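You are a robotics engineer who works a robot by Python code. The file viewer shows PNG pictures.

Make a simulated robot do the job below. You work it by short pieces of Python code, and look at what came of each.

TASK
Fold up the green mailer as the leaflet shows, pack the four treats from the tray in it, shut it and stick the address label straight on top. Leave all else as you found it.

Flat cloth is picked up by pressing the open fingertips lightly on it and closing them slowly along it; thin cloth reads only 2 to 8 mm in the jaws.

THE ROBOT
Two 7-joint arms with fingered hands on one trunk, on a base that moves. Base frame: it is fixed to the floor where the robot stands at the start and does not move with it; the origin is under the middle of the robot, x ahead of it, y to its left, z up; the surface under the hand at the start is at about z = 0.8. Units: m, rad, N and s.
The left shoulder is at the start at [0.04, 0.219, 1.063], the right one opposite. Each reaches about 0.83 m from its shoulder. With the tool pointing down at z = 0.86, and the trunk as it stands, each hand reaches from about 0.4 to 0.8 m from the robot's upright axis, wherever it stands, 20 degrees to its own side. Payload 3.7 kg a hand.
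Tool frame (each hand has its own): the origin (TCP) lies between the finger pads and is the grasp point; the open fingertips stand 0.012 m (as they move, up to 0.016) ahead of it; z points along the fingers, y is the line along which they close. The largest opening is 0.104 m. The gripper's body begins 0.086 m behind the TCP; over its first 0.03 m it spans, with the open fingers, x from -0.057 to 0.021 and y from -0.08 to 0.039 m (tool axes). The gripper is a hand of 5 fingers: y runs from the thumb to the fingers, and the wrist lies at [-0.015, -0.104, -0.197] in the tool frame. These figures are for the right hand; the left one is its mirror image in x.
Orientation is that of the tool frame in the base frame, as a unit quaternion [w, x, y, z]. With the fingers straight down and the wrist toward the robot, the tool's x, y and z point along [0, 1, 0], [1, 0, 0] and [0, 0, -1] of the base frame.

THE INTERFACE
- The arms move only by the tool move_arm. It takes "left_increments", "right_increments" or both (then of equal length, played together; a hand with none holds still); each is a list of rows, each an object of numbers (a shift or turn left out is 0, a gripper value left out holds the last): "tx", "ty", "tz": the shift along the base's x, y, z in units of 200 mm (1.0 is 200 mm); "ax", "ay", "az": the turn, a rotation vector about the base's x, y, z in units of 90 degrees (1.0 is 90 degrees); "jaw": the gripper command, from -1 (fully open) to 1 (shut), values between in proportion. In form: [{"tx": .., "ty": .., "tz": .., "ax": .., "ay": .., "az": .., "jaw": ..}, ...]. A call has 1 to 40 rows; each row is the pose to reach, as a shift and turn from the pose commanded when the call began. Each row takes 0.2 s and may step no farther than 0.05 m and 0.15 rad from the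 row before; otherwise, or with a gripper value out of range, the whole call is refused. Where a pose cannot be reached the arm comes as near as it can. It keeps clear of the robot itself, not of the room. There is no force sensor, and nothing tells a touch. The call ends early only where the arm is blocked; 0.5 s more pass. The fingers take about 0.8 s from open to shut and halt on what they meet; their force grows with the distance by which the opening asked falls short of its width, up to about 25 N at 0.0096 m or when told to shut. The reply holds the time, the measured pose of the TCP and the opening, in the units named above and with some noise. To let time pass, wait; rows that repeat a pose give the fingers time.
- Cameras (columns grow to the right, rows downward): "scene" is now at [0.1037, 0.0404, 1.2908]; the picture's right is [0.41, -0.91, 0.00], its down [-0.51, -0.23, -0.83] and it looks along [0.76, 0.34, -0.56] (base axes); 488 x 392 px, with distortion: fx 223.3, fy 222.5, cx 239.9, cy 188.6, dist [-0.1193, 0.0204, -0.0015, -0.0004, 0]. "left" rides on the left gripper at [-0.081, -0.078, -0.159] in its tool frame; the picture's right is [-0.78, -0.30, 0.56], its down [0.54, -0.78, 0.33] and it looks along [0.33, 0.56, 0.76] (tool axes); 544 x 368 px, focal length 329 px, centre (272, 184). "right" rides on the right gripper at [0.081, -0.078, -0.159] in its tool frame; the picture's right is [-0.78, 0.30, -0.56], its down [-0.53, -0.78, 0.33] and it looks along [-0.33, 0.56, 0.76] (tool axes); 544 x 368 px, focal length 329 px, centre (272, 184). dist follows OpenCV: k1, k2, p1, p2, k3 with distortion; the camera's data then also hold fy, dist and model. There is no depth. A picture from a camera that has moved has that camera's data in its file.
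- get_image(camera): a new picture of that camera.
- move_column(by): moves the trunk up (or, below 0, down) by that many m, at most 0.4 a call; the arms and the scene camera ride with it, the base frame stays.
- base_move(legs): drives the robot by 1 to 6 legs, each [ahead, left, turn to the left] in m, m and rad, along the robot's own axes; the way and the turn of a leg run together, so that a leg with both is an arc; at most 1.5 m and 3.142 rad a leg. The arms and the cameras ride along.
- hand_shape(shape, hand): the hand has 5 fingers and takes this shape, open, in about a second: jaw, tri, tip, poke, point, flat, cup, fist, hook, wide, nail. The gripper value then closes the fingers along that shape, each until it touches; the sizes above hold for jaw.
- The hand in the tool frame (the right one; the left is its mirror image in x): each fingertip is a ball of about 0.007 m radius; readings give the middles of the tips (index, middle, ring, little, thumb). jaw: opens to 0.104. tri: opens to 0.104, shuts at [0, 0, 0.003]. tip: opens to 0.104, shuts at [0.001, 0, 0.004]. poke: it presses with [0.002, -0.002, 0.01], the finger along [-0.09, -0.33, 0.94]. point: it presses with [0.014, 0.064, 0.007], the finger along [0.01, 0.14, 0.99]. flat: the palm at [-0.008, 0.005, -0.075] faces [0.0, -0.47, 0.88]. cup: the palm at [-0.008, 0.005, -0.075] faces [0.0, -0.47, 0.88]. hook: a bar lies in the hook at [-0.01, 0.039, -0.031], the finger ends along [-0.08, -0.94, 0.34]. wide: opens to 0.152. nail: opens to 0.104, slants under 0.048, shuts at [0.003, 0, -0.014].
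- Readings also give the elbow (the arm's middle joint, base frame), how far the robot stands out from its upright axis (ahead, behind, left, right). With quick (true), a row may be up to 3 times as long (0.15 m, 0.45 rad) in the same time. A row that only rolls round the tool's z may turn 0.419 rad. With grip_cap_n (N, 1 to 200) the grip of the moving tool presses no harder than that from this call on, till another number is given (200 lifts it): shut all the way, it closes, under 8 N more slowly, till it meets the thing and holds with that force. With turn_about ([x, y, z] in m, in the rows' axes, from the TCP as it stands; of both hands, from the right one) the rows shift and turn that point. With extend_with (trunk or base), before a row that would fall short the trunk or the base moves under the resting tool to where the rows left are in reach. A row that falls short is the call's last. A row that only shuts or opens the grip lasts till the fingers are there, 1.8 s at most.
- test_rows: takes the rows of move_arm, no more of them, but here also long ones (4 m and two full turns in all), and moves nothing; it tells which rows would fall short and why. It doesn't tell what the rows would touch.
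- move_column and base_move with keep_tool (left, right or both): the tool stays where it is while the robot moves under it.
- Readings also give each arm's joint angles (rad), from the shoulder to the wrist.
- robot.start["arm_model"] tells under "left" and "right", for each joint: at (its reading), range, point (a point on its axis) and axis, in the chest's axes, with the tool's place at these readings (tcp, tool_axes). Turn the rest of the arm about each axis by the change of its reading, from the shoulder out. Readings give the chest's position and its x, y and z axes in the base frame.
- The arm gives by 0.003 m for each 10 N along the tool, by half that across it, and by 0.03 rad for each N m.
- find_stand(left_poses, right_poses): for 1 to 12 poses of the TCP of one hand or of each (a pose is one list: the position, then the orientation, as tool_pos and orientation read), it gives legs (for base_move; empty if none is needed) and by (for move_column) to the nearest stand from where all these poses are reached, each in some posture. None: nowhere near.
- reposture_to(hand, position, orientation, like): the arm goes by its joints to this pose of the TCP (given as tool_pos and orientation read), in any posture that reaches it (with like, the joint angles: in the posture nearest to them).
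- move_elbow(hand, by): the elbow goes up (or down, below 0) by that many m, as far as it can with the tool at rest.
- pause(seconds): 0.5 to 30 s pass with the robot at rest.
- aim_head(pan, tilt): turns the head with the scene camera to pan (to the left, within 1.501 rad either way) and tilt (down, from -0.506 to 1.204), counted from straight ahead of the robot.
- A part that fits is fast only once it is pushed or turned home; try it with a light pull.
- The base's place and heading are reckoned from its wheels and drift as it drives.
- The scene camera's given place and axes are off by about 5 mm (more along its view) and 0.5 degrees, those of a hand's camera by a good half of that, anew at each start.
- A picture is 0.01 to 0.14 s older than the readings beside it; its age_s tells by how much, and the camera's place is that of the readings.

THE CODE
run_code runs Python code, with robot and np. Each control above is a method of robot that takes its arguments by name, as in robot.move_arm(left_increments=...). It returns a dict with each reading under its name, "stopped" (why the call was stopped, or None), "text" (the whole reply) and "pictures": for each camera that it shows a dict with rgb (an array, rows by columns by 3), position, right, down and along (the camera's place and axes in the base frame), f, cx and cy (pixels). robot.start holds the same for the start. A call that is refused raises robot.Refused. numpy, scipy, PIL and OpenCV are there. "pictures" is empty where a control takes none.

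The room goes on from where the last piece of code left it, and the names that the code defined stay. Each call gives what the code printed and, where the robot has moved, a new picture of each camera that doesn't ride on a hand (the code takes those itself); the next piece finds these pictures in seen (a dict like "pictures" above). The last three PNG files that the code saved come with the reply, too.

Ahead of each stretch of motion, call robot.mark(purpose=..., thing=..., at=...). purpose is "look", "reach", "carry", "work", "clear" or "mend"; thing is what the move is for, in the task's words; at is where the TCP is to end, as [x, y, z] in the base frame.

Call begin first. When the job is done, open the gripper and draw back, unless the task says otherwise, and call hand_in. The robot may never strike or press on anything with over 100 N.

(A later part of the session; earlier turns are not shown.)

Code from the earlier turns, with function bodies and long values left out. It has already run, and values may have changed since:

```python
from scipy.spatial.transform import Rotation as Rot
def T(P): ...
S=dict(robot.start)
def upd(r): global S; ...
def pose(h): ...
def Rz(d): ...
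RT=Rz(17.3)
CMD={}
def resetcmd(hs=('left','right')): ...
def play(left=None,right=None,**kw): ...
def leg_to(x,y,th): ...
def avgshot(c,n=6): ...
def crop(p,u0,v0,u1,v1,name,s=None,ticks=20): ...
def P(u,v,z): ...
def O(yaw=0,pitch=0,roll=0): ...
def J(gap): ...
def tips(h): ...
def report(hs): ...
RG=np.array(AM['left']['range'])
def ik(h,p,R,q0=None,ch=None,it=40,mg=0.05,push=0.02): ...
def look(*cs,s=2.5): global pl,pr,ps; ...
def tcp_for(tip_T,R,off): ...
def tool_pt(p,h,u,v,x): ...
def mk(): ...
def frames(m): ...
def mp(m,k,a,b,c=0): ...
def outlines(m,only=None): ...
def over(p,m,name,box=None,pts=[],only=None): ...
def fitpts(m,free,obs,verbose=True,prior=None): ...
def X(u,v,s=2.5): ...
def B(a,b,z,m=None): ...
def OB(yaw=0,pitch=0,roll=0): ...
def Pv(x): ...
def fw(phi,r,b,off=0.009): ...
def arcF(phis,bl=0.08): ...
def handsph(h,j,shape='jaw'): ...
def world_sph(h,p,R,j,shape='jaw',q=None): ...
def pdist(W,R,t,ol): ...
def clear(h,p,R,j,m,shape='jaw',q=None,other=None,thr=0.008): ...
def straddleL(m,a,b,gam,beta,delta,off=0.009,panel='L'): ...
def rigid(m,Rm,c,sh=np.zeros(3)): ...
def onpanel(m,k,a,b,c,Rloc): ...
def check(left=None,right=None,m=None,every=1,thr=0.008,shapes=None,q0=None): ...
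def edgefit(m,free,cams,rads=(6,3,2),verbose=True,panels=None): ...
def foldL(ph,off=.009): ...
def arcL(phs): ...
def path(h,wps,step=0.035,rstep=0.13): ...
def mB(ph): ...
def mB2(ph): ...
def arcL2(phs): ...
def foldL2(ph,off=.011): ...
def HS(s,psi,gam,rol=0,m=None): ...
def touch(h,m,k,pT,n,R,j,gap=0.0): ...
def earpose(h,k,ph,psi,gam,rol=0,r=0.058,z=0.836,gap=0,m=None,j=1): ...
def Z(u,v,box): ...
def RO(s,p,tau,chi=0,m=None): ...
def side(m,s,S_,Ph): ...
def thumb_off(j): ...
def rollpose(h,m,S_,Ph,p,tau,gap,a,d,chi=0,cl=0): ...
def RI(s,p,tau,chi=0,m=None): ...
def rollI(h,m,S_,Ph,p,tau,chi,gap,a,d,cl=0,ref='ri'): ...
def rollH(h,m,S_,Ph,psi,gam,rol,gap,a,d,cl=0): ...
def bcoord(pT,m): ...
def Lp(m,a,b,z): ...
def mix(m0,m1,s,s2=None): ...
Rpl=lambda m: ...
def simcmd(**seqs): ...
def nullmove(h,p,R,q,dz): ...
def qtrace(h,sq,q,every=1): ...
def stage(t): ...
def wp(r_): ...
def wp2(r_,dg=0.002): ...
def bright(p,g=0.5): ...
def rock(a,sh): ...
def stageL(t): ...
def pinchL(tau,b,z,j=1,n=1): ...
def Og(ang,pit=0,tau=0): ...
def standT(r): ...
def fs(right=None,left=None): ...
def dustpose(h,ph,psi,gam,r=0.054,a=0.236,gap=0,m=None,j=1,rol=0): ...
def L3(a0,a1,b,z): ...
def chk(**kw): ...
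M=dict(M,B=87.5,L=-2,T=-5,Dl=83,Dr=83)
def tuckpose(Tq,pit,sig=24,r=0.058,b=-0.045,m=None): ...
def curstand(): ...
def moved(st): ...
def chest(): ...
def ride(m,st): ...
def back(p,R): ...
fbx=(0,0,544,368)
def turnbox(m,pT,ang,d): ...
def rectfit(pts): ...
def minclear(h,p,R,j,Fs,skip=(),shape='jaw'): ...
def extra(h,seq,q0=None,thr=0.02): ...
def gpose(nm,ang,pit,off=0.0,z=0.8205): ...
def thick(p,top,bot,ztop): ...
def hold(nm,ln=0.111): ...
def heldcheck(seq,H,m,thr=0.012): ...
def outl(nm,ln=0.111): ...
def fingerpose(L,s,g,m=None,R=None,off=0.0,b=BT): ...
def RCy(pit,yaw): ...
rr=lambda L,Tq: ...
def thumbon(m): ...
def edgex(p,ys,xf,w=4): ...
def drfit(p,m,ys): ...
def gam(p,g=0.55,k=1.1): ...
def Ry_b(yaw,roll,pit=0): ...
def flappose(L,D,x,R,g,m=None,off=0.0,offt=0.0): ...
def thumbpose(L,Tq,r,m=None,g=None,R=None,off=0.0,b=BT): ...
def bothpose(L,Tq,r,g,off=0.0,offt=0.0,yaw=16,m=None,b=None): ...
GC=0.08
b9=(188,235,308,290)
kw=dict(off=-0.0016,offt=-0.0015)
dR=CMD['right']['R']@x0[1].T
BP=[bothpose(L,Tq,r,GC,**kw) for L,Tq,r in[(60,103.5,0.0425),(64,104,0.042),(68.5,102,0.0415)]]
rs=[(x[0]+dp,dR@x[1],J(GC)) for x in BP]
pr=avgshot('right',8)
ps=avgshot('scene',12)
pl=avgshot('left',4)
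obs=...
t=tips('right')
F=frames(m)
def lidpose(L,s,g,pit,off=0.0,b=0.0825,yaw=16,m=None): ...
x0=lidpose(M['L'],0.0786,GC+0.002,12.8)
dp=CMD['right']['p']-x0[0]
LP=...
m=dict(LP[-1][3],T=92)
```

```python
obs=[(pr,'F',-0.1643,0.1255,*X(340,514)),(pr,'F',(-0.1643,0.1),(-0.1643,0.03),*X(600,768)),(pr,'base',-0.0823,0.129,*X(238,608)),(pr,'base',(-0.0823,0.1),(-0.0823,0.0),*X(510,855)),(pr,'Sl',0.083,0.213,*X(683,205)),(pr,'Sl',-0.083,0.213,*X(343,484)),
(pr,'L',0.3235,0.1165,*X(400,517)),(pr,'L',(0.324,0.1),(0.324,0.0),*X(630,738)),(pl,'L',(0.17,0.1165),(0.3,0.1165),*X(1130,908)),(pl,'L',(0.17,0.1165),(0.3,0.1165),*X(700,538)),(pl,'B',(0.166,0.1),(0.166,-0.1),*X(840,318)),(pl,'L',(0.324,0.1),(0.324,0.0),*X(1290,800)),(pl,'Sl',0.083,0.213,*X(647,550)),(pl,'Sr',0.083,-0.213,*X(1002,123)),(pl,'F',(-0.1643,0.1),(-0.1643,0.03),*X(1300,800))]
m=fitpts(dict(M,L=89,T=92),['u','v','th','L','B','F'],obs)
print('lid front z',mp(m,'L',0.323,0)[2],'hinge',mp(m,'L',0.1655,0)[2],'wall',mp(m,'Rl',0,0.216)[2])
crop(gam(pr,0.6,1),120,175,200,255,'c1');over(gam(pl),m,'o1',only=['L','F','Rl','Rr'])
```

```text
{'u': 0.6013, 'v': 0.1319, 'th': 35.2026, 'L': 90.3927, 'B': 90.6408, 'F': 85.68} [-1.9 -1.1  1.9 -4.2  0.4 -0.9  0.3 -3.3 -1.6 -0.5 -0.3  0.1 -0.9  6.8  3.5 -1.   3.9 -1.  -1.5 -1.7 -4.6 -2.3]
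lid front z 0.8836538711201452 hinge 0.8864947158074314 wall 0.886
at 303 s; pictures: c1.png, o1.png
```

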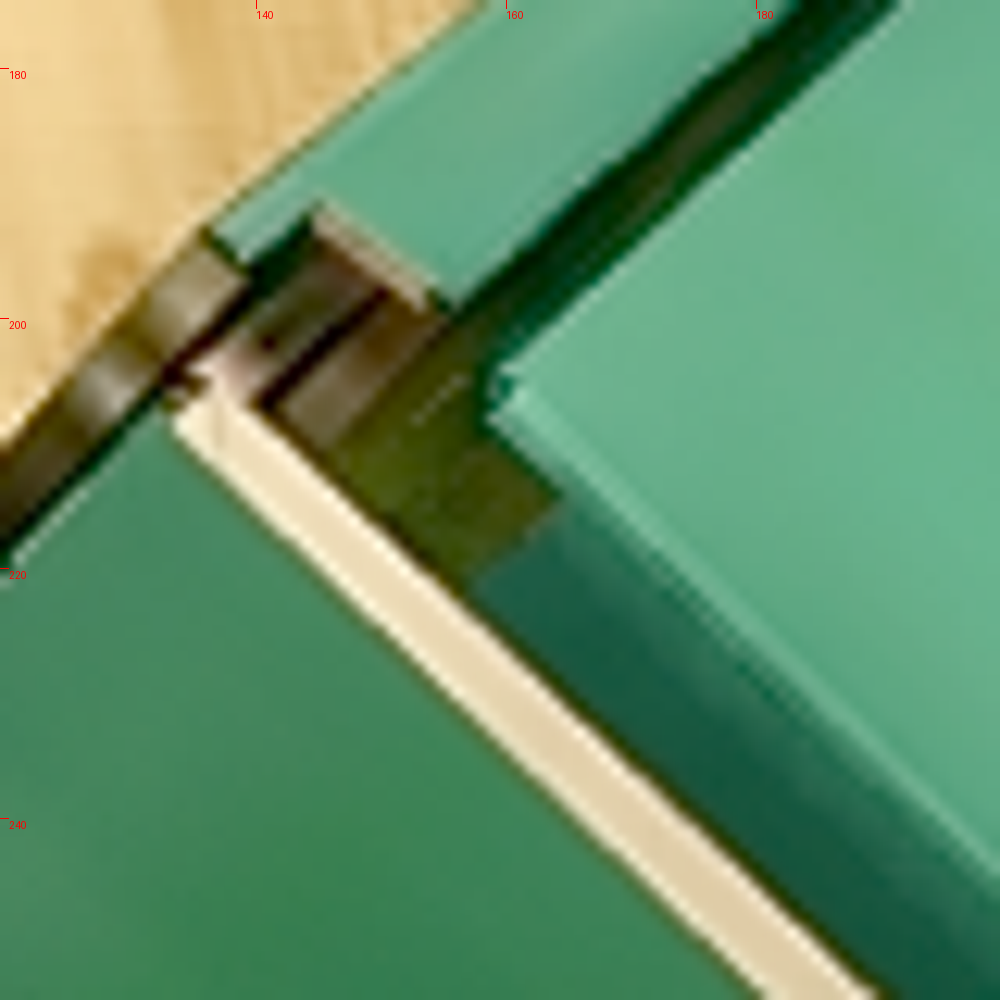

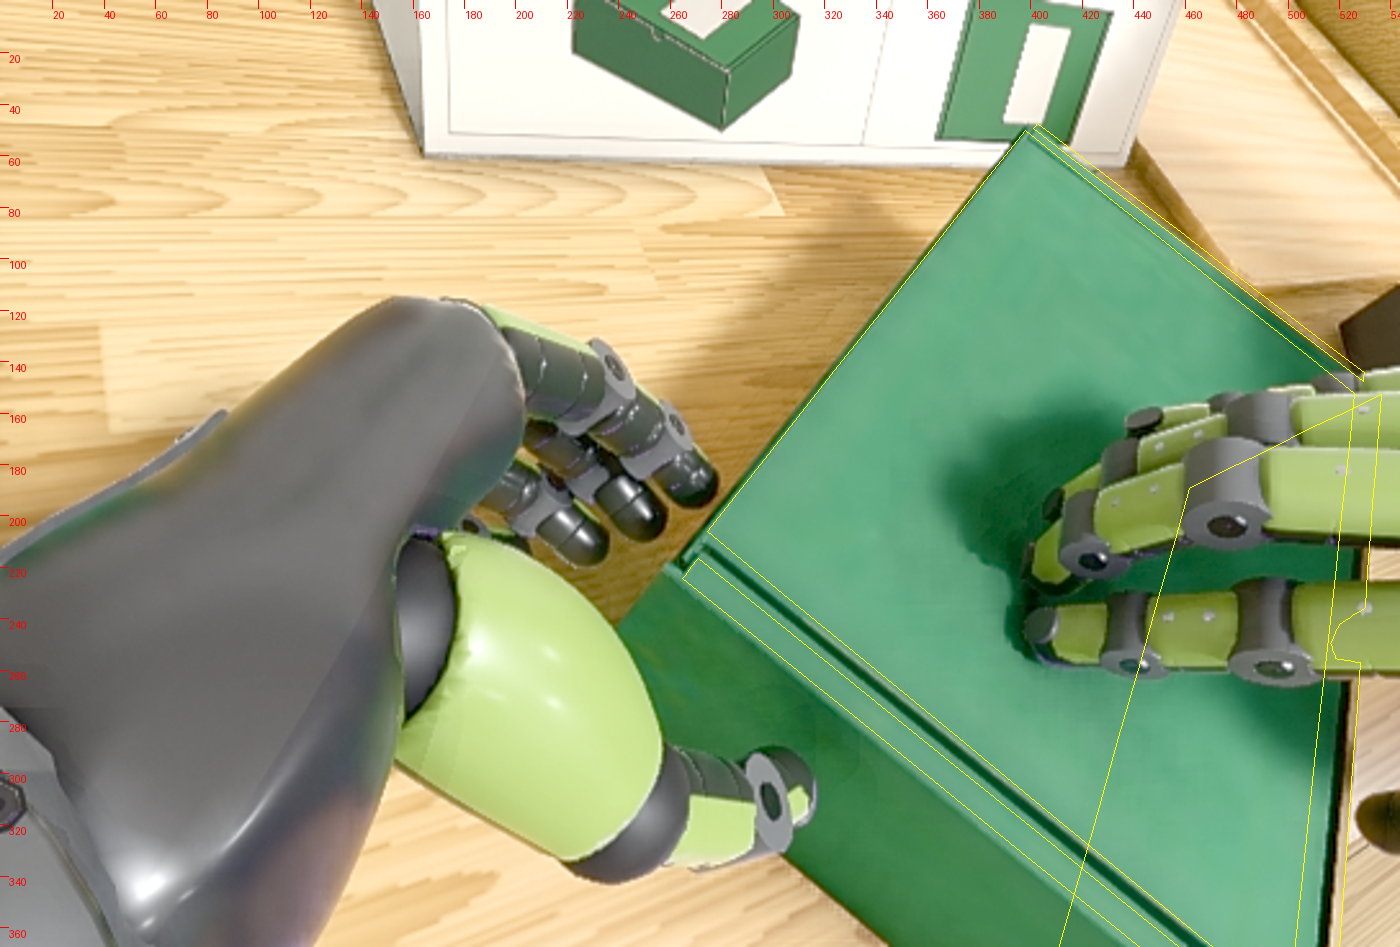

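```python
M.update({k:m[k] for k in('u','v','th','B','F')},L=89.4,T=91,Dl=88,Dr=88)
p0=CMD['right']['p'];pl0=CMD['left']['p'];pb=bcoord(T(pl0),M)
rs=path('right',[dict(p=p0-[0,0,0.0025],n=1),dict(p=p0+[0,0,0.008],n=1),dict(p=p0+P(0.0,-0.005,0.03),n=1),dict(p=p0+P(0.015,-0.03,0.06),R=RCy(14,8),j=J(0.07),n=1)])
ls=path('left',[dict(p=Lp(M,pb[0]+0.008,pb[1]+0.006,0.872),n=2),dict(p=Lp(M,pb[0]+0.01,pb[1]+0.015,0.91),n=1),dict(p=Lp(M,pb[0]+0.005,pb[1]+0.025,0.955),n=1)])
Q,txt=chk(left=ls,right=rs,m=M,thr=0.004)
robot.mark(purpose='clear',thing='shut lid of the mailer',at=[float(x) for x in rs[-1][0]])
play(left=ls,right=rs)
look('left','right');over(gam(pr,0.7,1),M,'o1',only=['L','F','Rl'])
```

```text
l 0 [0.587 0.273 0.871]   B:ix 4
r 0 [0.52  0.151 0.886]   L:ix -5,mi -4,ix_ 0,ri 1
l 3 [0.575 0.291 0.955]  [ 0.98  0.88 -0.96  1.3   2.13 -1.31 -0.04] 
r 4 [0.535 0.121 0.949]  [ 1.38  0.11 -1.7   2.22  0.47 -1.85  1.76] 

left T [0.5743 0.2956 0.9537] err mm [-0.6  4.1 -1.3] rot [-0.  -0.1  0.3] gap 0.0589 q [ 0.97  0.88 -0.94  1.31  2.12 -1.32 -0.03] elb [0.23 0.38 1.07]
    index [0.6105 0.284  0.9495] thumb [0.5364 0.2975 0.9583] tool [-0.0062, 0.0374, 0.0049] [0.0002, -0.0381, 0.0029]
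right T [0.5365 0.1215 0.9478] err mm [ 1.4  0.3 -1.2] rot [-0.2  0.2  0.1] gap 0.0696 q [ 1.35  0.12 -1.67  2.22  0.46 -1.86  1.72] elb [ 0.68 -0.15  1.11]
    index [0.5635 0.1559 0.9534] thumb [0.508  0.0944 0.9347] tool [0.0065, 0.0434, 0.0045] [0.0001, -0.0413, 0.0035]
at 304 s; pictures: scene, left.png, right.png, o1.png
```

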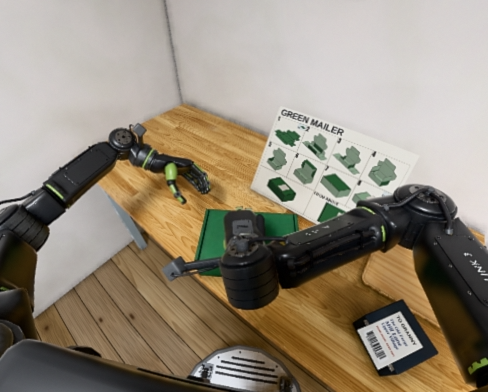

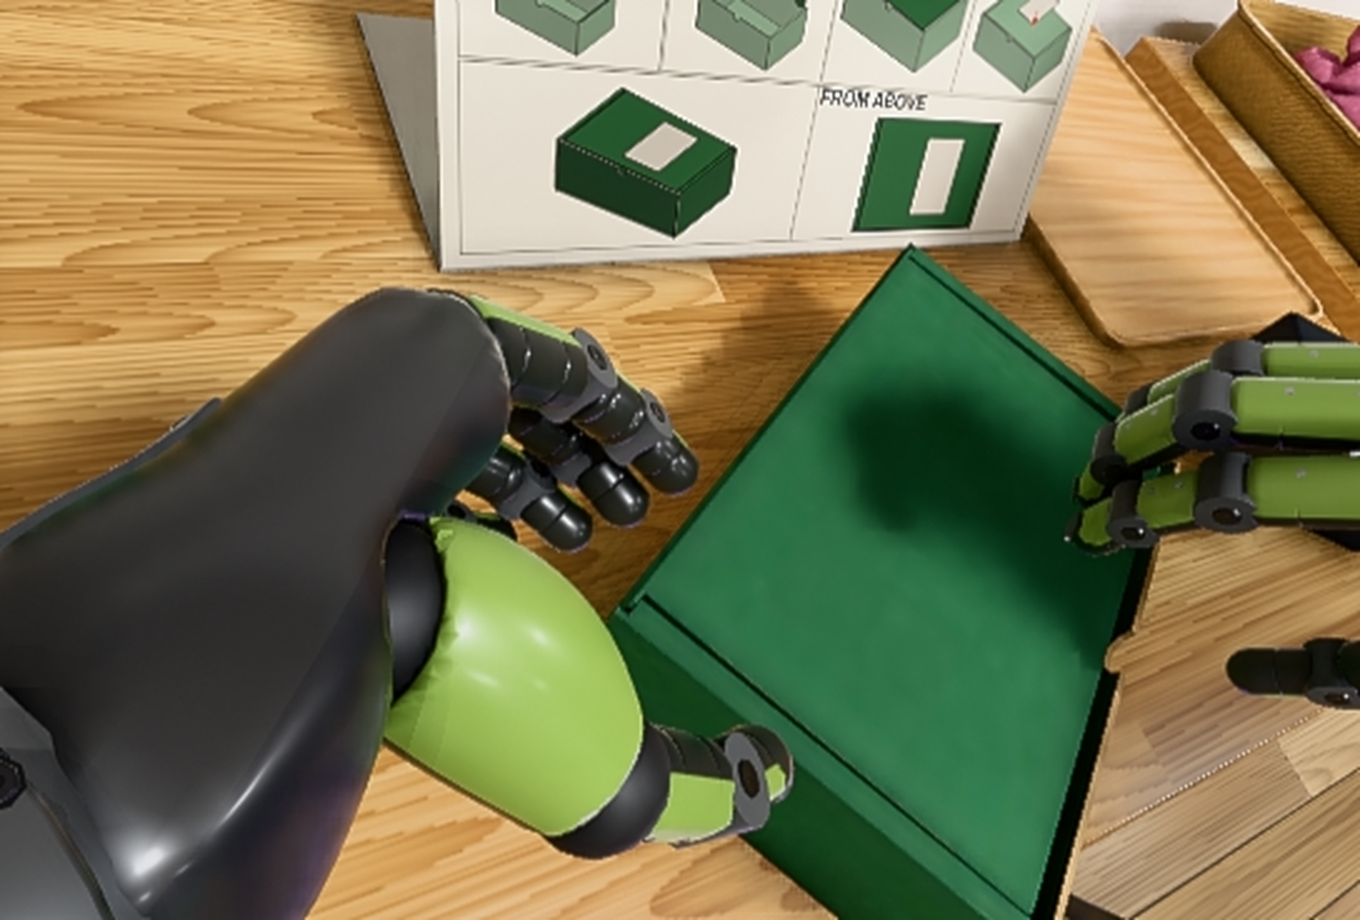

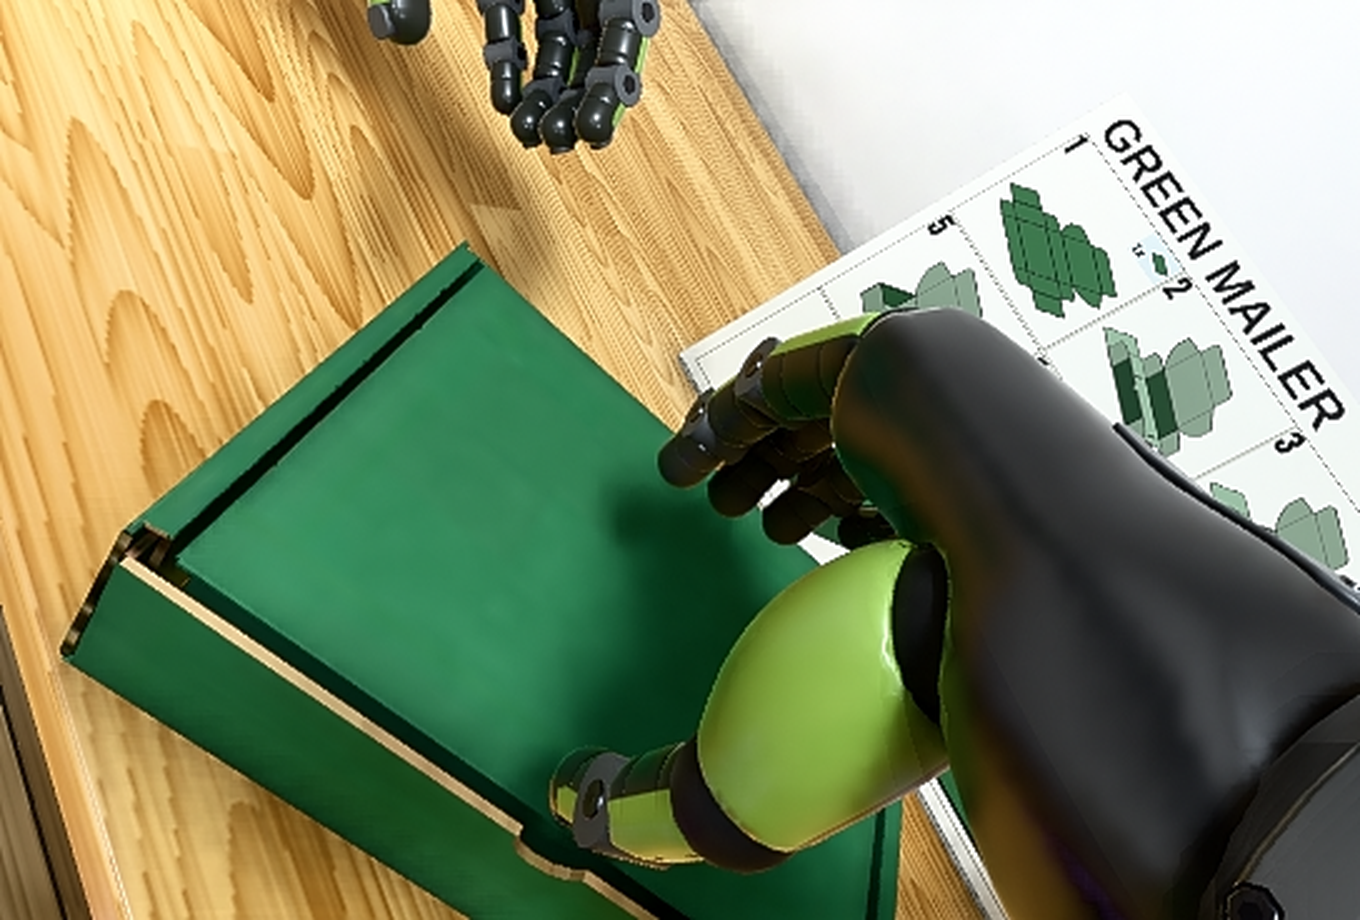

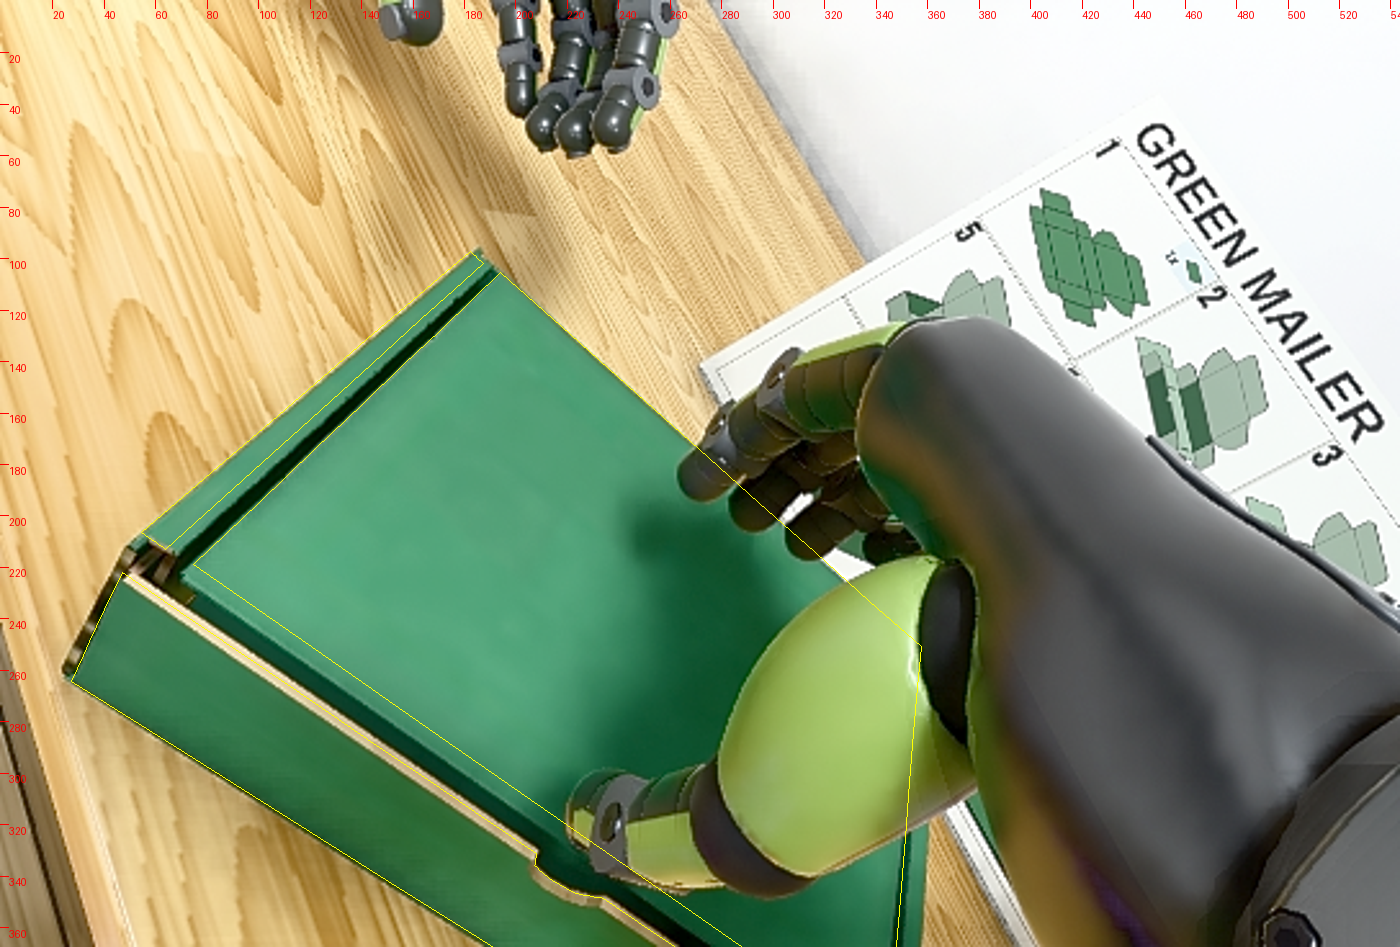

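```python
look('scene','right','left')
print(S['text'])
```

```text
taken
at 304 s; pictures: scene.png, right.png, left.png
```

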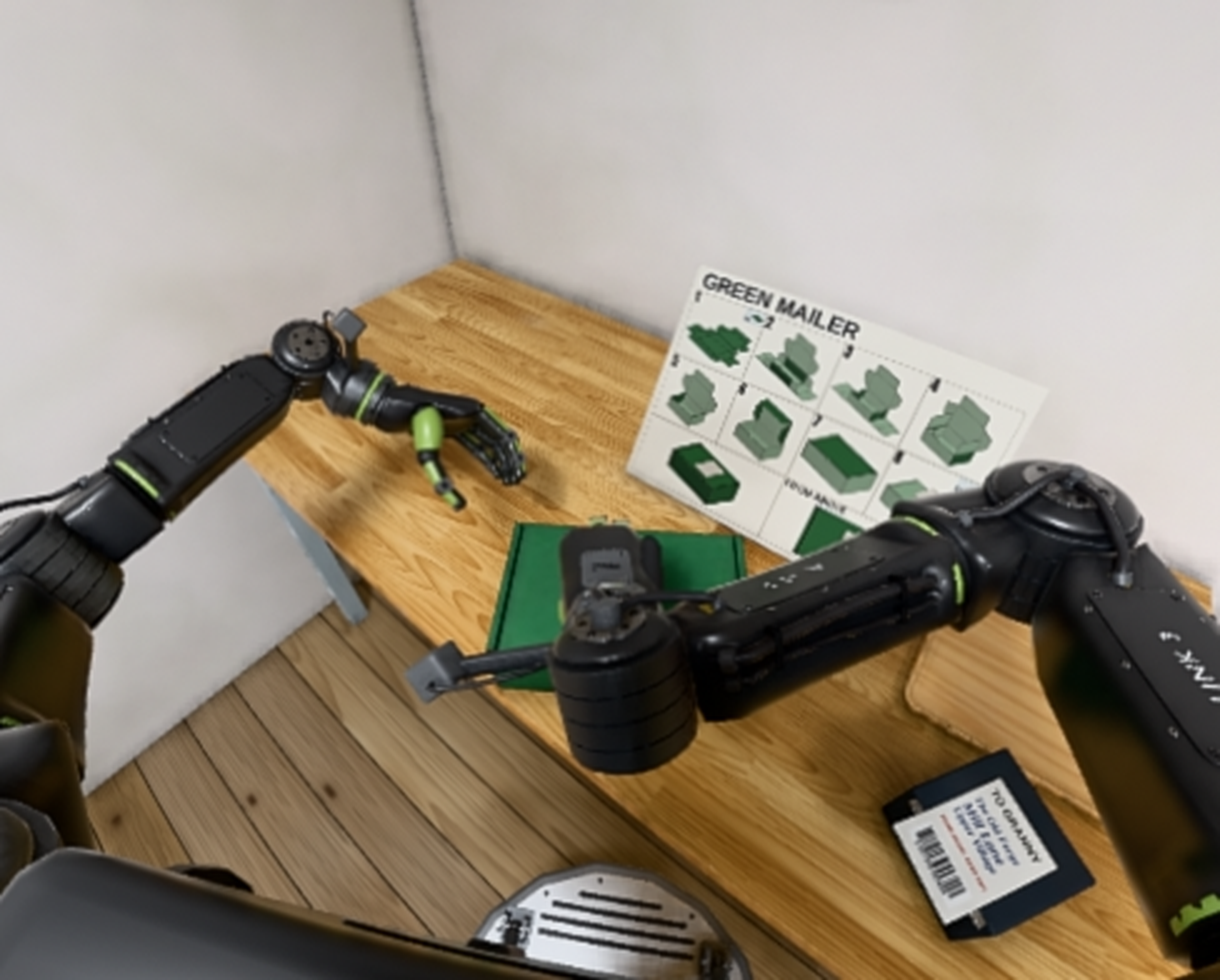

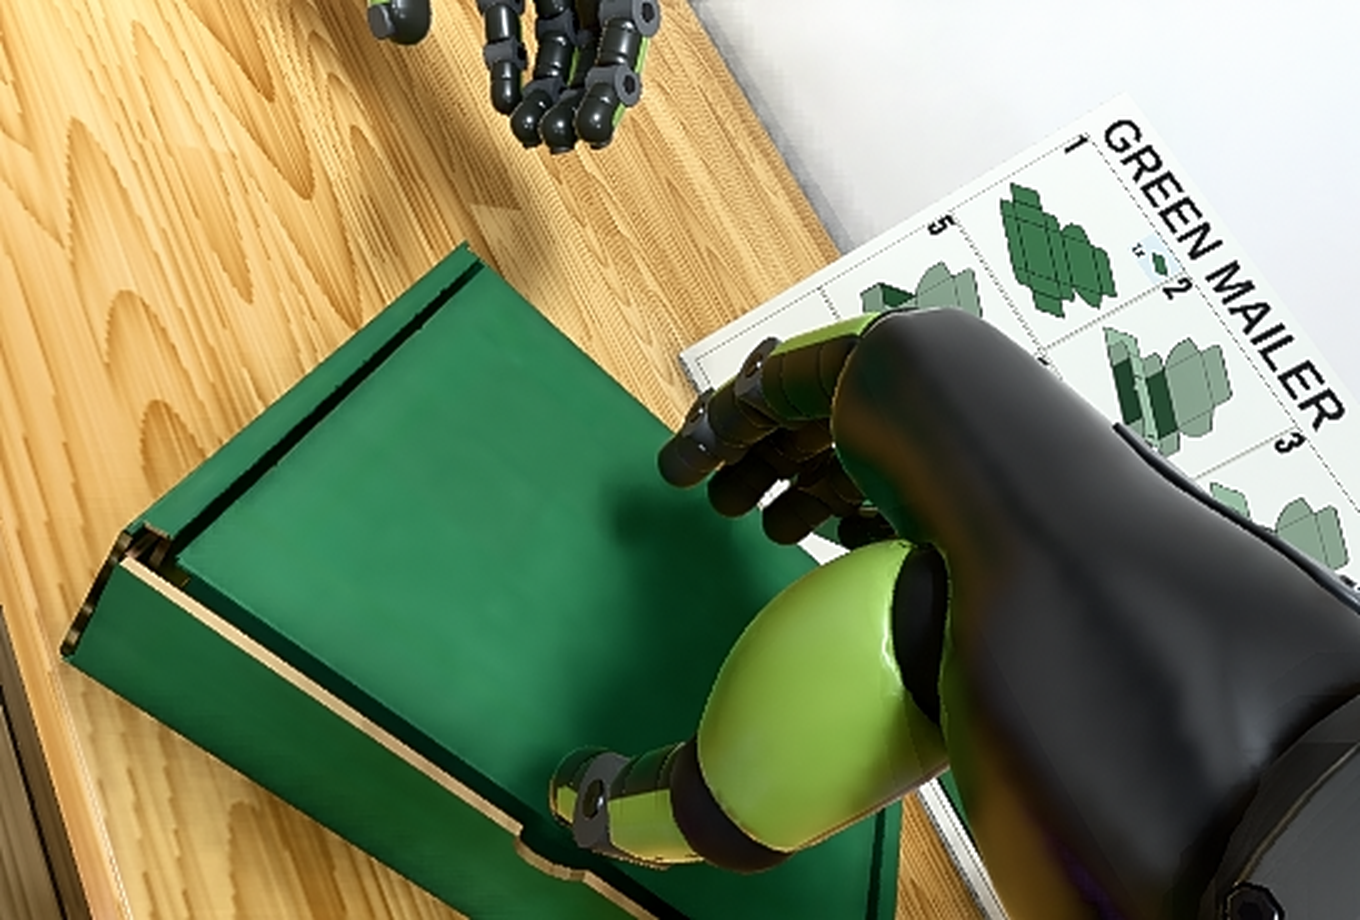

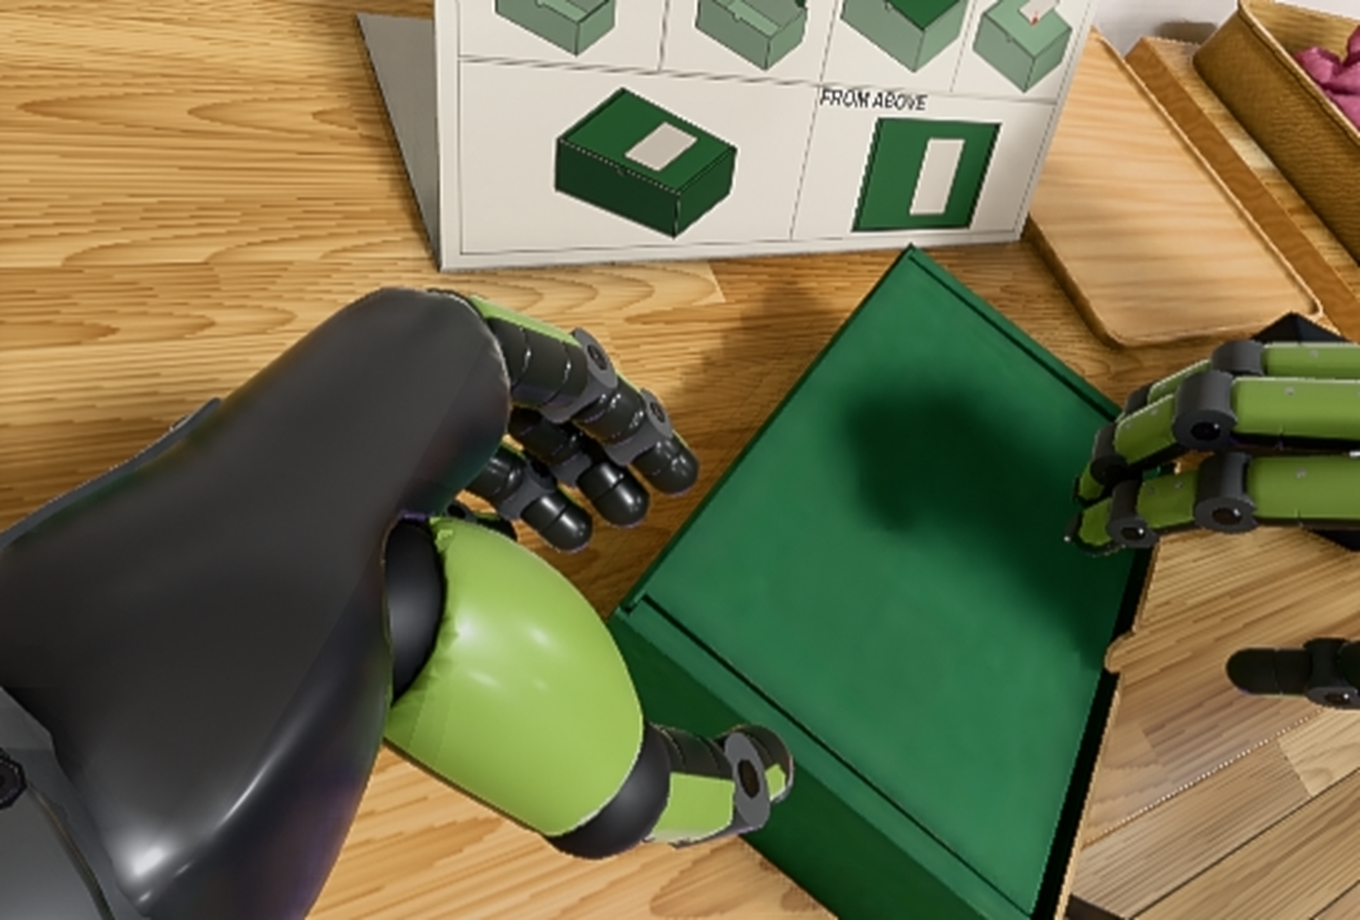

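```python
ps=avgshot('scene',12)
from PIL import Image
im=Image.fromarray(np.clip(ps['rgb'],0,255).astype(np.uint8)).crop((340,285,450,385)).resize((1100,1000),Image.BICUBIC)
a=(np.array(im)/255.)**0.55*255
Image.fromarray(a.astype(np.uint8)).save('disp.png')
```

```text
at 304 s; pictures: disp.png
```

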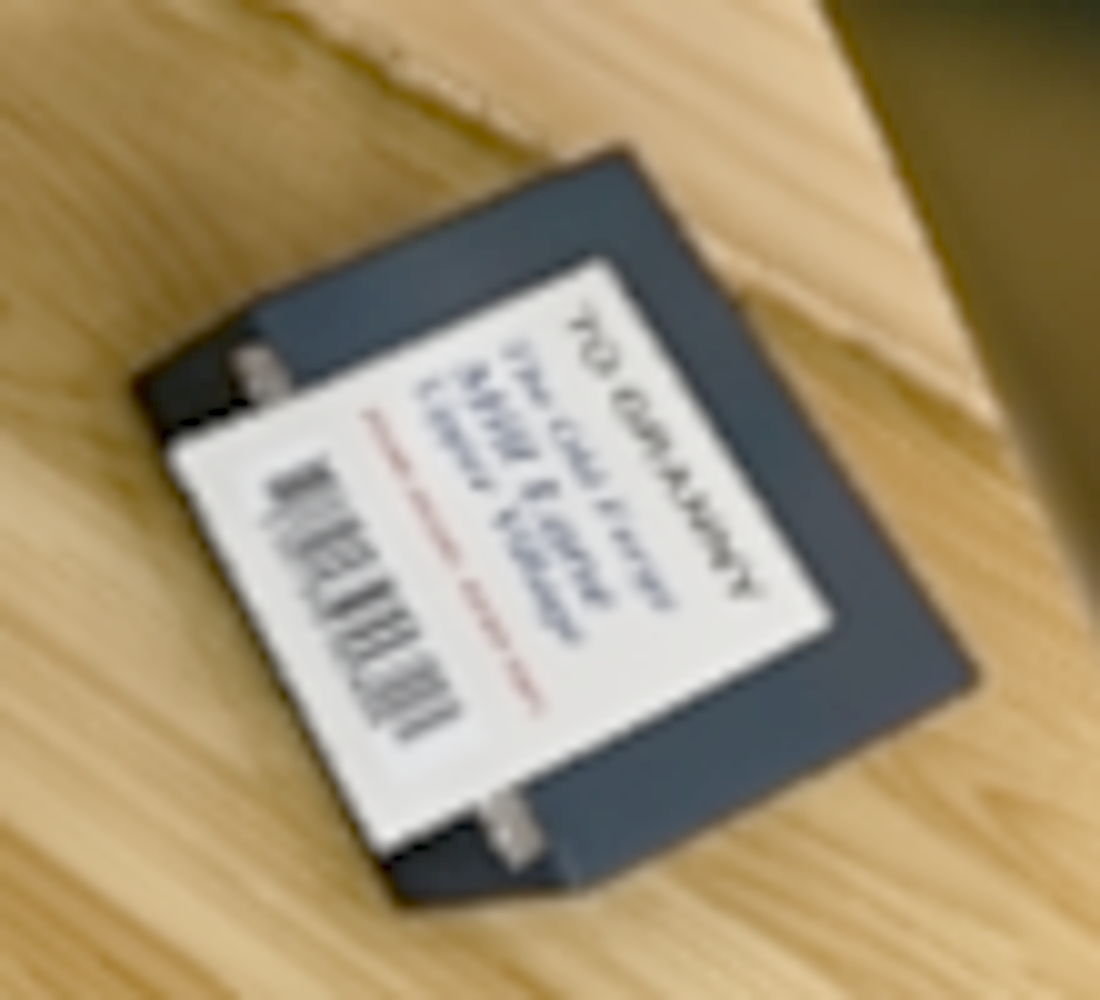

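```python
print(np.round(RG,2));print(S['right_joint angles'],S['left_joint angles']);print(T(chest()[0]))
dh=-35.5;dv=np.array([np.cos(np.radians(dh)),np.sin(np.radians(dh)),0]);dn=np.array([-dv[1],dv[0],0])
NE=np.array([0.54,-0.216,0.877])
def RP(hd,p,roll=0): return O(hd,90-p,0)@Rz(roll)
peel=(P(*(NE+dv*0.012+dn*0.004)),RP(dh,22));lift=(P(*(NE+dv*0.03+[0,0,0.12])),RP(dh,40))
place=(Lp(M,-0.044,-0.016,0.107),RP(M['th'],30));print(T(place[0]))
def marg(q):return min((q-RG[:,0]).min(),(RG[:,1]-q).min())
res=[]
for u in (0.03,0.07,0.10):
  for v in (0.0,0.06,0.12):
    for hd in(-15,0,15):
      for dz in(0,-0.1,-0.2):
        STAND=(u,v,hd);SHIFT=np.array([0,0,dz]);q=np.array(S['right_joint angles']);ms=[]
        for (p,R) in(place,lift,peel):
            for _ in range(3):q,e=ik('right',p,R,q)
            ms.append(marg(q) if e<1e-3 else -e)
        res.append((min(ms),u,v,hd,dz,np.round(ms,2),np.round(q,2)))
STAND=None;SHIFT=np.zeros(3)
for r in sorted(res,key=lambda r:-r[0])[:20]:print(r)
```

```text
[[-1.15  2.97]
 [-0.4   2.57]
 [-2.57  2.57]
 [ 0.03  2.51]
 [-2.86  2.86]
 [-2.01  2.01]
 [-3.    3.  ]]
[1.347, 0.12, -1.667, 2.224, 0.456, -1.859, 1.719] [0.974, 0.881, -0.939, 1.312, 2.117, -1.318, -0.028]
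[ 0.261  -0.1154  1.1813]
[0.5746 0.0935 0.107 ]
(np.float64(-0.24192800250393715), 0.07, 0.06, 15, -0.2, array([-0.24, -0.02, -0.  ]), array([-0.08,  0.63, -0.25,  2.46, -1.16, -1.49,  1.07]))
(np.float64(-0.25409885188642756), 0.1, 0.12, -15, -0.2, array([-0.25,  0.19,  0.28]), array([ 0.91,  0.8 , -1.32,  2.23, -0.78, -1.69,  1.46]))
(np.float64(-0.25584544177638113), 0.1, 0.0, 15, -0.2, array([-0.26, -0.02, -0.01]), array([ 0.06,  0.51, -0.57,  2.46, -1.4 , -1.63,  0.94]))
(np.float64(-0.26122040629541277), 0.07, 0.12, 15, -0.2, array([-0.26, -0.02, -0.01]), array([ 0.15,  1.39, -0.71,  2.46, -0.78, -1.96,  1.68]))
(np.float64(-0.26354962384441966), 0.03, 0.12, 15, -0.2, array([-0.26,  0.12,  0.12]), array([ 0.44,  1.39, -0.92,  2.37, -0.68, -1.89,  1.7 ]))
(np.float64(-0.26721851763348325), 0.07, 0.0, 15, -0.2, array([-0.27, -0.01,  0.09]), array([ 0.07,  0.45, -0.45,  2.43, -1.31, -1.52,  0.93]))
(np.float64(-0.27025865576876157), 0.03, 0.06, 15, -0.2, array([-0.27,  0.05,  0.08]), array([ 0.45,  1.1 , -0.86,  2.36, -0.85, -1.92,  1.4 ]))
(np.float64(-0.2761395629654878), 0.1, 0.06, 0, -0.2, array([-0.28,  0.07,  0.12]), array([ 0.16,  0.49, -0.56,  2.4 , -1.16, -1.41,  0.99]))
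(np.float64(-0.2849324449472396), 0.03, 0.0, 15, -0.2, array([-0.28,  0.13,  0.2 ]), array([ 0.15,  0.44, -0.4 ,  2.31, -1.24, -1.46,  0.96]))
(np.float64(-0.2895026101067981), 0.07, 0.12, 0, -0.2, array([-0.29, -0.24, -0.23]), array([ 0.99, -0.05, -1.37,  0.08, -1.03, -1.95,  2.37]))
(np.float64(-0.2897806900834515), 0.03, 0.12, 0, -0.2, array([-0.29, -0.21, -0.21]), array([ 1.06, -0.06, -1.73,  0.08, -0.63, -1.85,  2.33]))
(np.float64(-0.2905145728469611), 0.07, 0.06, 0, -0.2, array([-0.29,  0.08,  0.21]), array([ 0.34,  0.61, -0.69,  2.3 , -1.07, -1.54,  1.09]))
(np.float64(-0.29112182032197353), 0.1, 0.0, 0, -0.2, array([-0.29,  0.12,  0.18]), array([ 0.24,  0.32, -0.73,  2.33, -1.32, -1.47,  0.91]))
(np.float64(-0.30564018537693544), 0.07, 0.0, 0, -0.2, array([-0.31,  0.13,  0.27]), array([ 0.33,  0.35, -0.73,  2.24, -1.25, -1.49,  0.96]))
(np.float64(-0.3085075299672407), 0.07, 0.06, -15, -0.2, array([-0.31,  0.11,  0.25]), array([ 0.94,  0.56, -1.34,  2.1 , -0.82, -1.75,  1.36]))
(np.float64(-0.312539517780168), 0.1, 0.06, -15, -0.2, array([-0.31,  0.06,  0.3 ]), array([ 0.75,  0.56, -1.2 ,  2.21, -0.94, -1.7 ,  1.24]))
(np.float64(-0.3140009097228452), 0.03, 0.12, -15, -0.2, array([-0.31,  0.35,  0.41]), array([ 1.05,  0.68, -1.37,  1.97, -0.69, -1.6 ,  1.54]))
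(np.float64(-0.31572823050442056), 0.07, 0.12, -15, -0.2, array([-0.32,  0.26,  0.33]), array([ 1.02,  0.76, -1.4 ,  2.12, -0.72, -1.68,  1.52]))
(np.float64(-0.31737231945956795), 0.03, 0.06, 0, -0.2, array([-0.32,  0.07,  0.23]), array([ 0.77,  0.79, -1.11,  2.17, -0.85, -1.77,  1.34]))
(np.float64(-0.3229807110035101), 0.1, 0.0, -15, -0.2, array([-0.32,  0.12,  0.37]), array([ 0.53,  0.26, -1.03,  2.14, -1.17, -1.54,  1.02]))
at 304 s; pictures: none, as the robot has not moved
```

```python
place=(Lp(M,-0.044,-0.016,0.907),RP(M['th'],30));print(T(place[0]))
res=[]
for u in (0.0,0.03,0.06,0.09):
  for v in (0.0,0.06,0.12):
    for hd in(-20,-10,0,10):
      for dz in(0,-0.08,-0.16):
        STAND=(u,v,hd);SHIFT=np.array([0,0,dz]);q=np.array(S['right_joint angles']);ms=[];qs=[]
        for (p,R) in(place,lift,peel):
            for _ in range(3):q,e=ik('right',p,R,q)
            ms.append(marg(q) if e<1e-3 else -e);qs.append(q)
        res.append((round(float(min(ms)),2),u,v,hd,dz,np.round(ms,2),np.round(qs[0],2),np.round(q,2)))
STAND=None;SHIFT=np.zeros(3)
for r in sorted(res,key=lambda r:-r[0])[:14]:print(r)
print()
for r in [r for r in sorted(res,key=lambda r:-r[0]) if r[4]==0][:10]:print(r)
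```

```text
[0.5746 0.0935 0.907 ]
(0.45, 0.0, 0.06, -20, 0, array([0.45, 0.47, 0.47]), array([ 1.04,  0.07, -1.71,  1.23, -1.41, -0.54,  2.55]), array([ 0.84,  0.23, -1.59,  1.25, -0.95, -1.54,  1.96]))
(0.44, 0.0, 0.12, -20, -0.08, array([0.68, 0.51, 0.44]), array([ 1.  ,  0.27, -1.4 ,  1.49, -1.19, -0.27,  2.21]), array([ 1.08,  0.44, -1.7 ,  1.53, -0.74, -1.57,  1.92]))
(0.44, 0.03, 0.12, -20, 0, array([0.44, 0.52, 0.48]), array([ 1.03,  0.28, -1.71,  1.43, -1.46, -0.55,  2.56]), array([ 0.83,  0.42, -1.6 ,  1.4 , -0.96, -1.52,  2.  ]))
(0.4, 0.0, 0.12, -10, 0, array([0.47, 0.47, 0.4 ]), array([ 1.06,  0.44, -1.72,  1.46, -1.37, -0.62,  2.54]), array([ 0.84,  0.56, -1.6 ,  1.44, -0.88, -1.61,  2.04]))
(0.39, 0.06, 0.12, -20, 0, array([0.55, 0.45, 0.39]), array([ 1.06,  0.33, -1.79,  1.56, -1.34, -0.63,  2.46]), array([ 0.84,  0.48, -1.67,  1.52, -0.95, -1.61,  2.  ]))
(0.37, 0.0, 0.12, -20, -0.16, array([0.71, 0.49, 0.37]), array([ 1.2 ,  0.31, -1.44,  1.62, -0.64, -0.33,  1.84]), array([ 1.31,  0.49, -1.78,  1.71, -0.54, -1.64,  1.85]))
(0.37, 0.03, 0.12, -20, -0.08, array([0.75, 0.44, 0.37]), array([ 1.08,  0.35, -1.55,  1.63, -1.08, -0.42,  2.18]), array([ 1.07,  0.5 , -1.74,  1.66, -0.75, -1.64,  1.91]))
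(0.36, 0.03, 0.06, -20, 0, array([0.53, 0.38, 0.36]), array([ 1.07,  0.13, -1.79,  1.37, -1.27, -0.63,  2.43]), array([ 0.85,  0.29, -1.68,  1.39, -0.92, -1.64,  1.95]))
(0.33, 0.0, 0.06, -20, -0.08, array([0.54, 0.37, 0.33]), array([ 1.1 ,  0.14, -1.57,  1.43, -1.04, -0.44,  2.15]), array([ 1.08,  0.3 , -1.73,  1.52, -0.72, -1.68,  1.87]))
(0.31, 0.0, 0.0, -20, 0, array([0.31, 0.36, 0.38]), array([ 1.06, -0.09, -1.79,  1.12, -1.28, -0.6 ,  2.48]), array([ 0.85,  0.09, -1.65,  1.19, -0.92, -1.63,  1.93]))
(0.31, 0.0, 0.12, -10, -0.08, array([0.78, 0.41, 0.31]), array([ 1.12,  0.51, -1.58,  1.66, -1.05, -0.51,  2.22]), array([ 1.06,  0.66, -1.71,  1.69, -0.72, -1.69,  1.93]))
(0.31, 0.03, 0.12, -10, 0, array([0.55, 0.4 , 0.31]), array([ 1.09,  0.48, -1.81,  1.59, -1.28, -0.72,  2.45]), array([ 0.85,  0.62, -1.68,  1.55, -0.87, -1.7 ,  2.04]))
(0.31, 0.09, 0.12, -20, 0, array([0.62, 0.37, 0.31]), array([ 1.1 ,  0.37, -1.89,  1.67, -1.27, -0.73,  2.38]), array([ 0.85,  0.54, -1.75,  1.63, -0.95, -1.7 ,  2.  ]))
(0.3, 0.03, 0.12, -20, -0.16, array([0.76, 0.42, 0.3 ]), array([ 1.24,  0.37, -1.51,  1.75, -0.63, -0.43,  1.86]), array([ 1.3 ,  0.55, -1.8 ,  1.83, -0.57, -1.7 ,  1.83]))

(0.45, 0.0, 0.06, -20, 0, array([0.45, 0.47, 0.47]), array([ 1.04,  0.07, -1.71,  1.23, -1.41, -0.54,  2.55]), array([ 0.84,  0.23, -1.59,  1.25, -0.95, -1.54,  1.96]))
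(0.44, 0.03, 0.12, -20, 0, array([0.44, 0.52, 0.48]), array([ 1.03,  0.28, -1.71,  1.43, -1.46, -0.55,  2.56]), array([ 0.83,  0.42, -1.6 ,  1.4 , -0.96, -1.52,  2.  ]))
(0.4, 0.0, 0.12, -10, 0, array([0.47, 0.47, 0.4 ]), array([ 1.06,  0.44, -1.72,  1.46, -1.37, -0.62,  2.54]), array([ 0.84,  0.56, -1.6 ,  1.44, -0.88, -1.61,  2.04]))
(0.39, 0.06, 0.12, -20, 0, array([0.55, 0.45, 0.39]), array([ 1.06,  0.33, -1.79,  1.56, -1.34, -0.63,  2.46]), array([ 0.84,  0.48, -1.67,  1.52, -0.95, -1.61,  2.  ]))
(0.36, 0.03, 0.06, -20, 0, array([0.53, 0.38, 0.36]), array([ 1.07,  0.13, -1.79,  1.37, -1.27, -0.63,  2.43]), array([ 0.85,  0.29, -1.68,  1.39, -0.92, -1.64,  1.95]))
(0.31, 0.0, 0.0, -20, 0, array([0.31, 0.36, 0.38]), array([ 1.06, -0.09, -1.79,  1.12, -1.28, -0.6 ,  2.48]), array([ 0.85,  0.09, -1.65,  1.19, -0.92, -1.63,  1.93]))
(0.31, 0.03, 0.12, -10, 0, array([0.55, 0.4 , 0.31]), array([ 1.09,  0.48, -1.81,  1.59, -1.28, -0.72,  2.45]), array([ 0.85,  0.62, -1.68,  1.55, -0.87, -1.7 ,  2.04]))
(0.31, 0.09, 0.12, -20, 0, array([0.62, 0.37, 0.31]), array([ 1.1 ,  0.37, -1.89,  1.67, -1.27, -0.73,  2.38]), array([ 0.85,  0.54, -1.75,  1.63, -0.95, -1.7 ,  2.  ]))
(0.29, 0.0, 0.06, -10, 0, array([0.59, 0.33, 0.29]), array([ 1.09,  0.28, -1.79,  1.41, -1.21, -0.7 ,  2.42]), array([ 0.87,  0.43, -1.66,  1.42, -0.85, -1.71,  1.98]))
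(0.29, 0.0, 0.12, -20, 0, array([0.29, 0.61, 0.59]), array([ 1.02,  0.22, -1.64,  1.28, -1.62, -0.48,  2.72]), array([ 0.81,  0.35, -1.5 ,  1.27, -1.  , -1.42,  2.01]))
at 304 s; pictures: none, as the robot has not moved
```

```python
st=(0.04,0.12,-14);pb=P(st[0],st[1],0);leg=leg_to(pb[0],pb[1],np.radians(st[2]+17.3));print(leg)
for s in np.linspace(0,1,9):
    x,y,_=standT({'legs':[[leg[0]*s,leg[1]*s,leg[2]*s]]});STAND=(x[0],x[1],y);Rm,t=moved(STAND)
    o=[]
    for h in('left','right'):
        p,R=pose(h);p2=Rm@p+t;o+=[np.round(T(p2),3),clear(h,p2,Rm@R,CMD[h]['j'],M,'jaw',np.array(S[h+'_joint angles']),thr=0.04)]
    print(np.round(STAND,3),o)
STAND=None
print([ (k,S[k]) for k in S if 'elbow' in k or 'stands' in k])
```

```text
[-0.18958123513240172, 0.2753084338132323, -0.7694041346841871]
[ 0.261 -0.12  30.1  ] [array([0.574, 0.296, 0.954]), 'Sl:ri 39', array([0.537, 0.122, 0.948]), '']
[ 0.224 -0.1   24.6  ] [array([0.576, 0.284, 0.954]), 'B:ri 35 | L:ri 37 | EBl:ri 39 | Sl:ri 35,ri_ 39 | Rl:ri 37 | Il:ri 37 | Dl:ri 37', array([0.522, 0.114, 0.948]), '']
[ 0.189 -0.077 19.1  ] [array([0.576, 0.271, 0.954]), 'B:ri 32,li 36,ri_ 36 | L:ri 32,ri_ 36,li 37 | EBl:ri 37,li 39 | Sl:li 35,ri 35,ri_ 38,li_ 39 | Rl:ri 35,li 38,ri_ 38 | Il:ri 35,li 38,ri_ 38 | Dl:ri 33,ri_ 37,li 38', array([0.506, 0.108, 0.948]), '']
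[ 0.157 -0.051 13.6  ] [array([0.576, 0.259, 0.954]), 'B:ri 30,li 31,ri_ 33,li_ 36 | L:ri 30,li 31,ri_ 33,li_ 36 | EBl:li 37 | Sl:li 35,li_ 38 | Rl:li 35,ri 38,li_ 39 | Il:li 35,ri 38,li_ 39 | Dl:li 33,ri 34,ri_ 37,li_ 37', array([0.49 , 0.102, 0.948]), '']
[ 0.127 -0.022  8.   ] [array([0.574, 0.245, 0.954]), 'B:li 28,ri 31,li_ 31,ri_ 33 | L:li 28,ri 30,li_ 31,ri_ 33 | Rl:li 37 | Il:li 37 | Dl:li 33,li_ 37', array([0.473, 0.098, 0.948]), '']
[0.1   0.011 2.5  ] [array([0.57 , 0.234, 0.954]), 'B:li 26,li_ 29,ri 35,ri_ 35 | L:li 26,li_ 29,ri 30,ri_ 33 | Dl:li 39', array([0.456, 0.097, 0.948]), '']
[ 0.077  0.045 -3.   ] [array([0.567, 0.222, 0.954]), 'B:li 28,li_ 30 | L:li 26,li_ 29,ri 30,ri_ 33', array([0.44 , 0.097, 0.948]), '']
[ 0.057  0.082 -8.5  ] [array([0.561, 0.211, 0.954]), 'B:li_ 34,li 35 | L:li 26,li_ 29,ri 30,ri_ 33', array([0.423, 0.099, 0.948]), '']
[  0.04   0.12 -14.  ] [array([0.554, 0.2  , 0.954]), 'L:li 26,li_ 29,ri 30,ri_ 33', array([0.406, 0.102, 0.948]), '']
[('left_elbow', [0.1014, 0.4335, 1.0732]), ('right_elbow', [0.6921, 0.0622, 1.1101]), ('stands out', [0.567, 0.33, 0.529, 0.304])]
at 304 s; pictures: none, as the robot has not moved
```

```python
robot.mark(purpose='reach',thing='address label',at=[float(x) for x in peel[0]])
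r=upd(robot.base_move(legs=[leg]));print(r['stopped'],curstand())
r=upd(robot.aim_head(pan=0.05,tilt=0.62));resetcmd()
print(r['text']);look('scene','right','left')
```

```text
None [  0.0354   0.1312 -13.1174]
t: 308.2
left_tool_pos: [0.4594, 0.3655, 0.9554]
left_orientation: [0.152, 0.758, 0.461, -0.436]
left_finger_gap: 0.0589
left_shape: jaw
left_fingertips: [[-0.0062, 0.0374, 0.0049], [0.0117, 0.0369, 0.0039], [0.0277, 0.0384, -0.0001], [0.0425, 0.0402, -0.0112], [0.0002, -0.0381, 0.0029]]
left_joint angles: [0.974, 0.88, -0.939, 1.311, 2.117, -1.318, -0.03]
left_elbow: [0.1868, 0.6013, 1.0702]
right_tool_pos: [0.3501, 0.2269, 0.9482]
right_orientation: [0.083, 0.588, 0.8, 0.085]
right_finger_gap: 0.0704
right_shape: jaw
right_fingertips: [[0.0057, 0.042, 0.0039], [-0.0111, 0.042, 0.0037], [-0.0272, 0.0435, -0.0002], [-0.0426, 0.0451, -0.0129], [-0.0006, -0.0434, 0.0029]]
right_joint angles: [1.347, 0.119, -1.665, 2.222, 0.456, -1.859, 1.719]
right_elbow: [0.3628, -0.0757, 1.1083]
trunk travel left (down, up): [-0.419, 0.053]
robot x, y, heading: [-0.0053, 0.1358, 0.073]
stands out: [0.568, 0.33, 0.529, 0.303]
chest position: [-0.0029, 0.1344, 1.1801]
chest axes: [[0.9974, 0.0719, -0.0023], [-0.0719, 0.9974, -0.0017], [0.0022, 0.0019, 1.0]]
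head pan, tilt: [0.049, 0.62]
at 308 s; pictures: scene, scene.png, right.png, left.png
```

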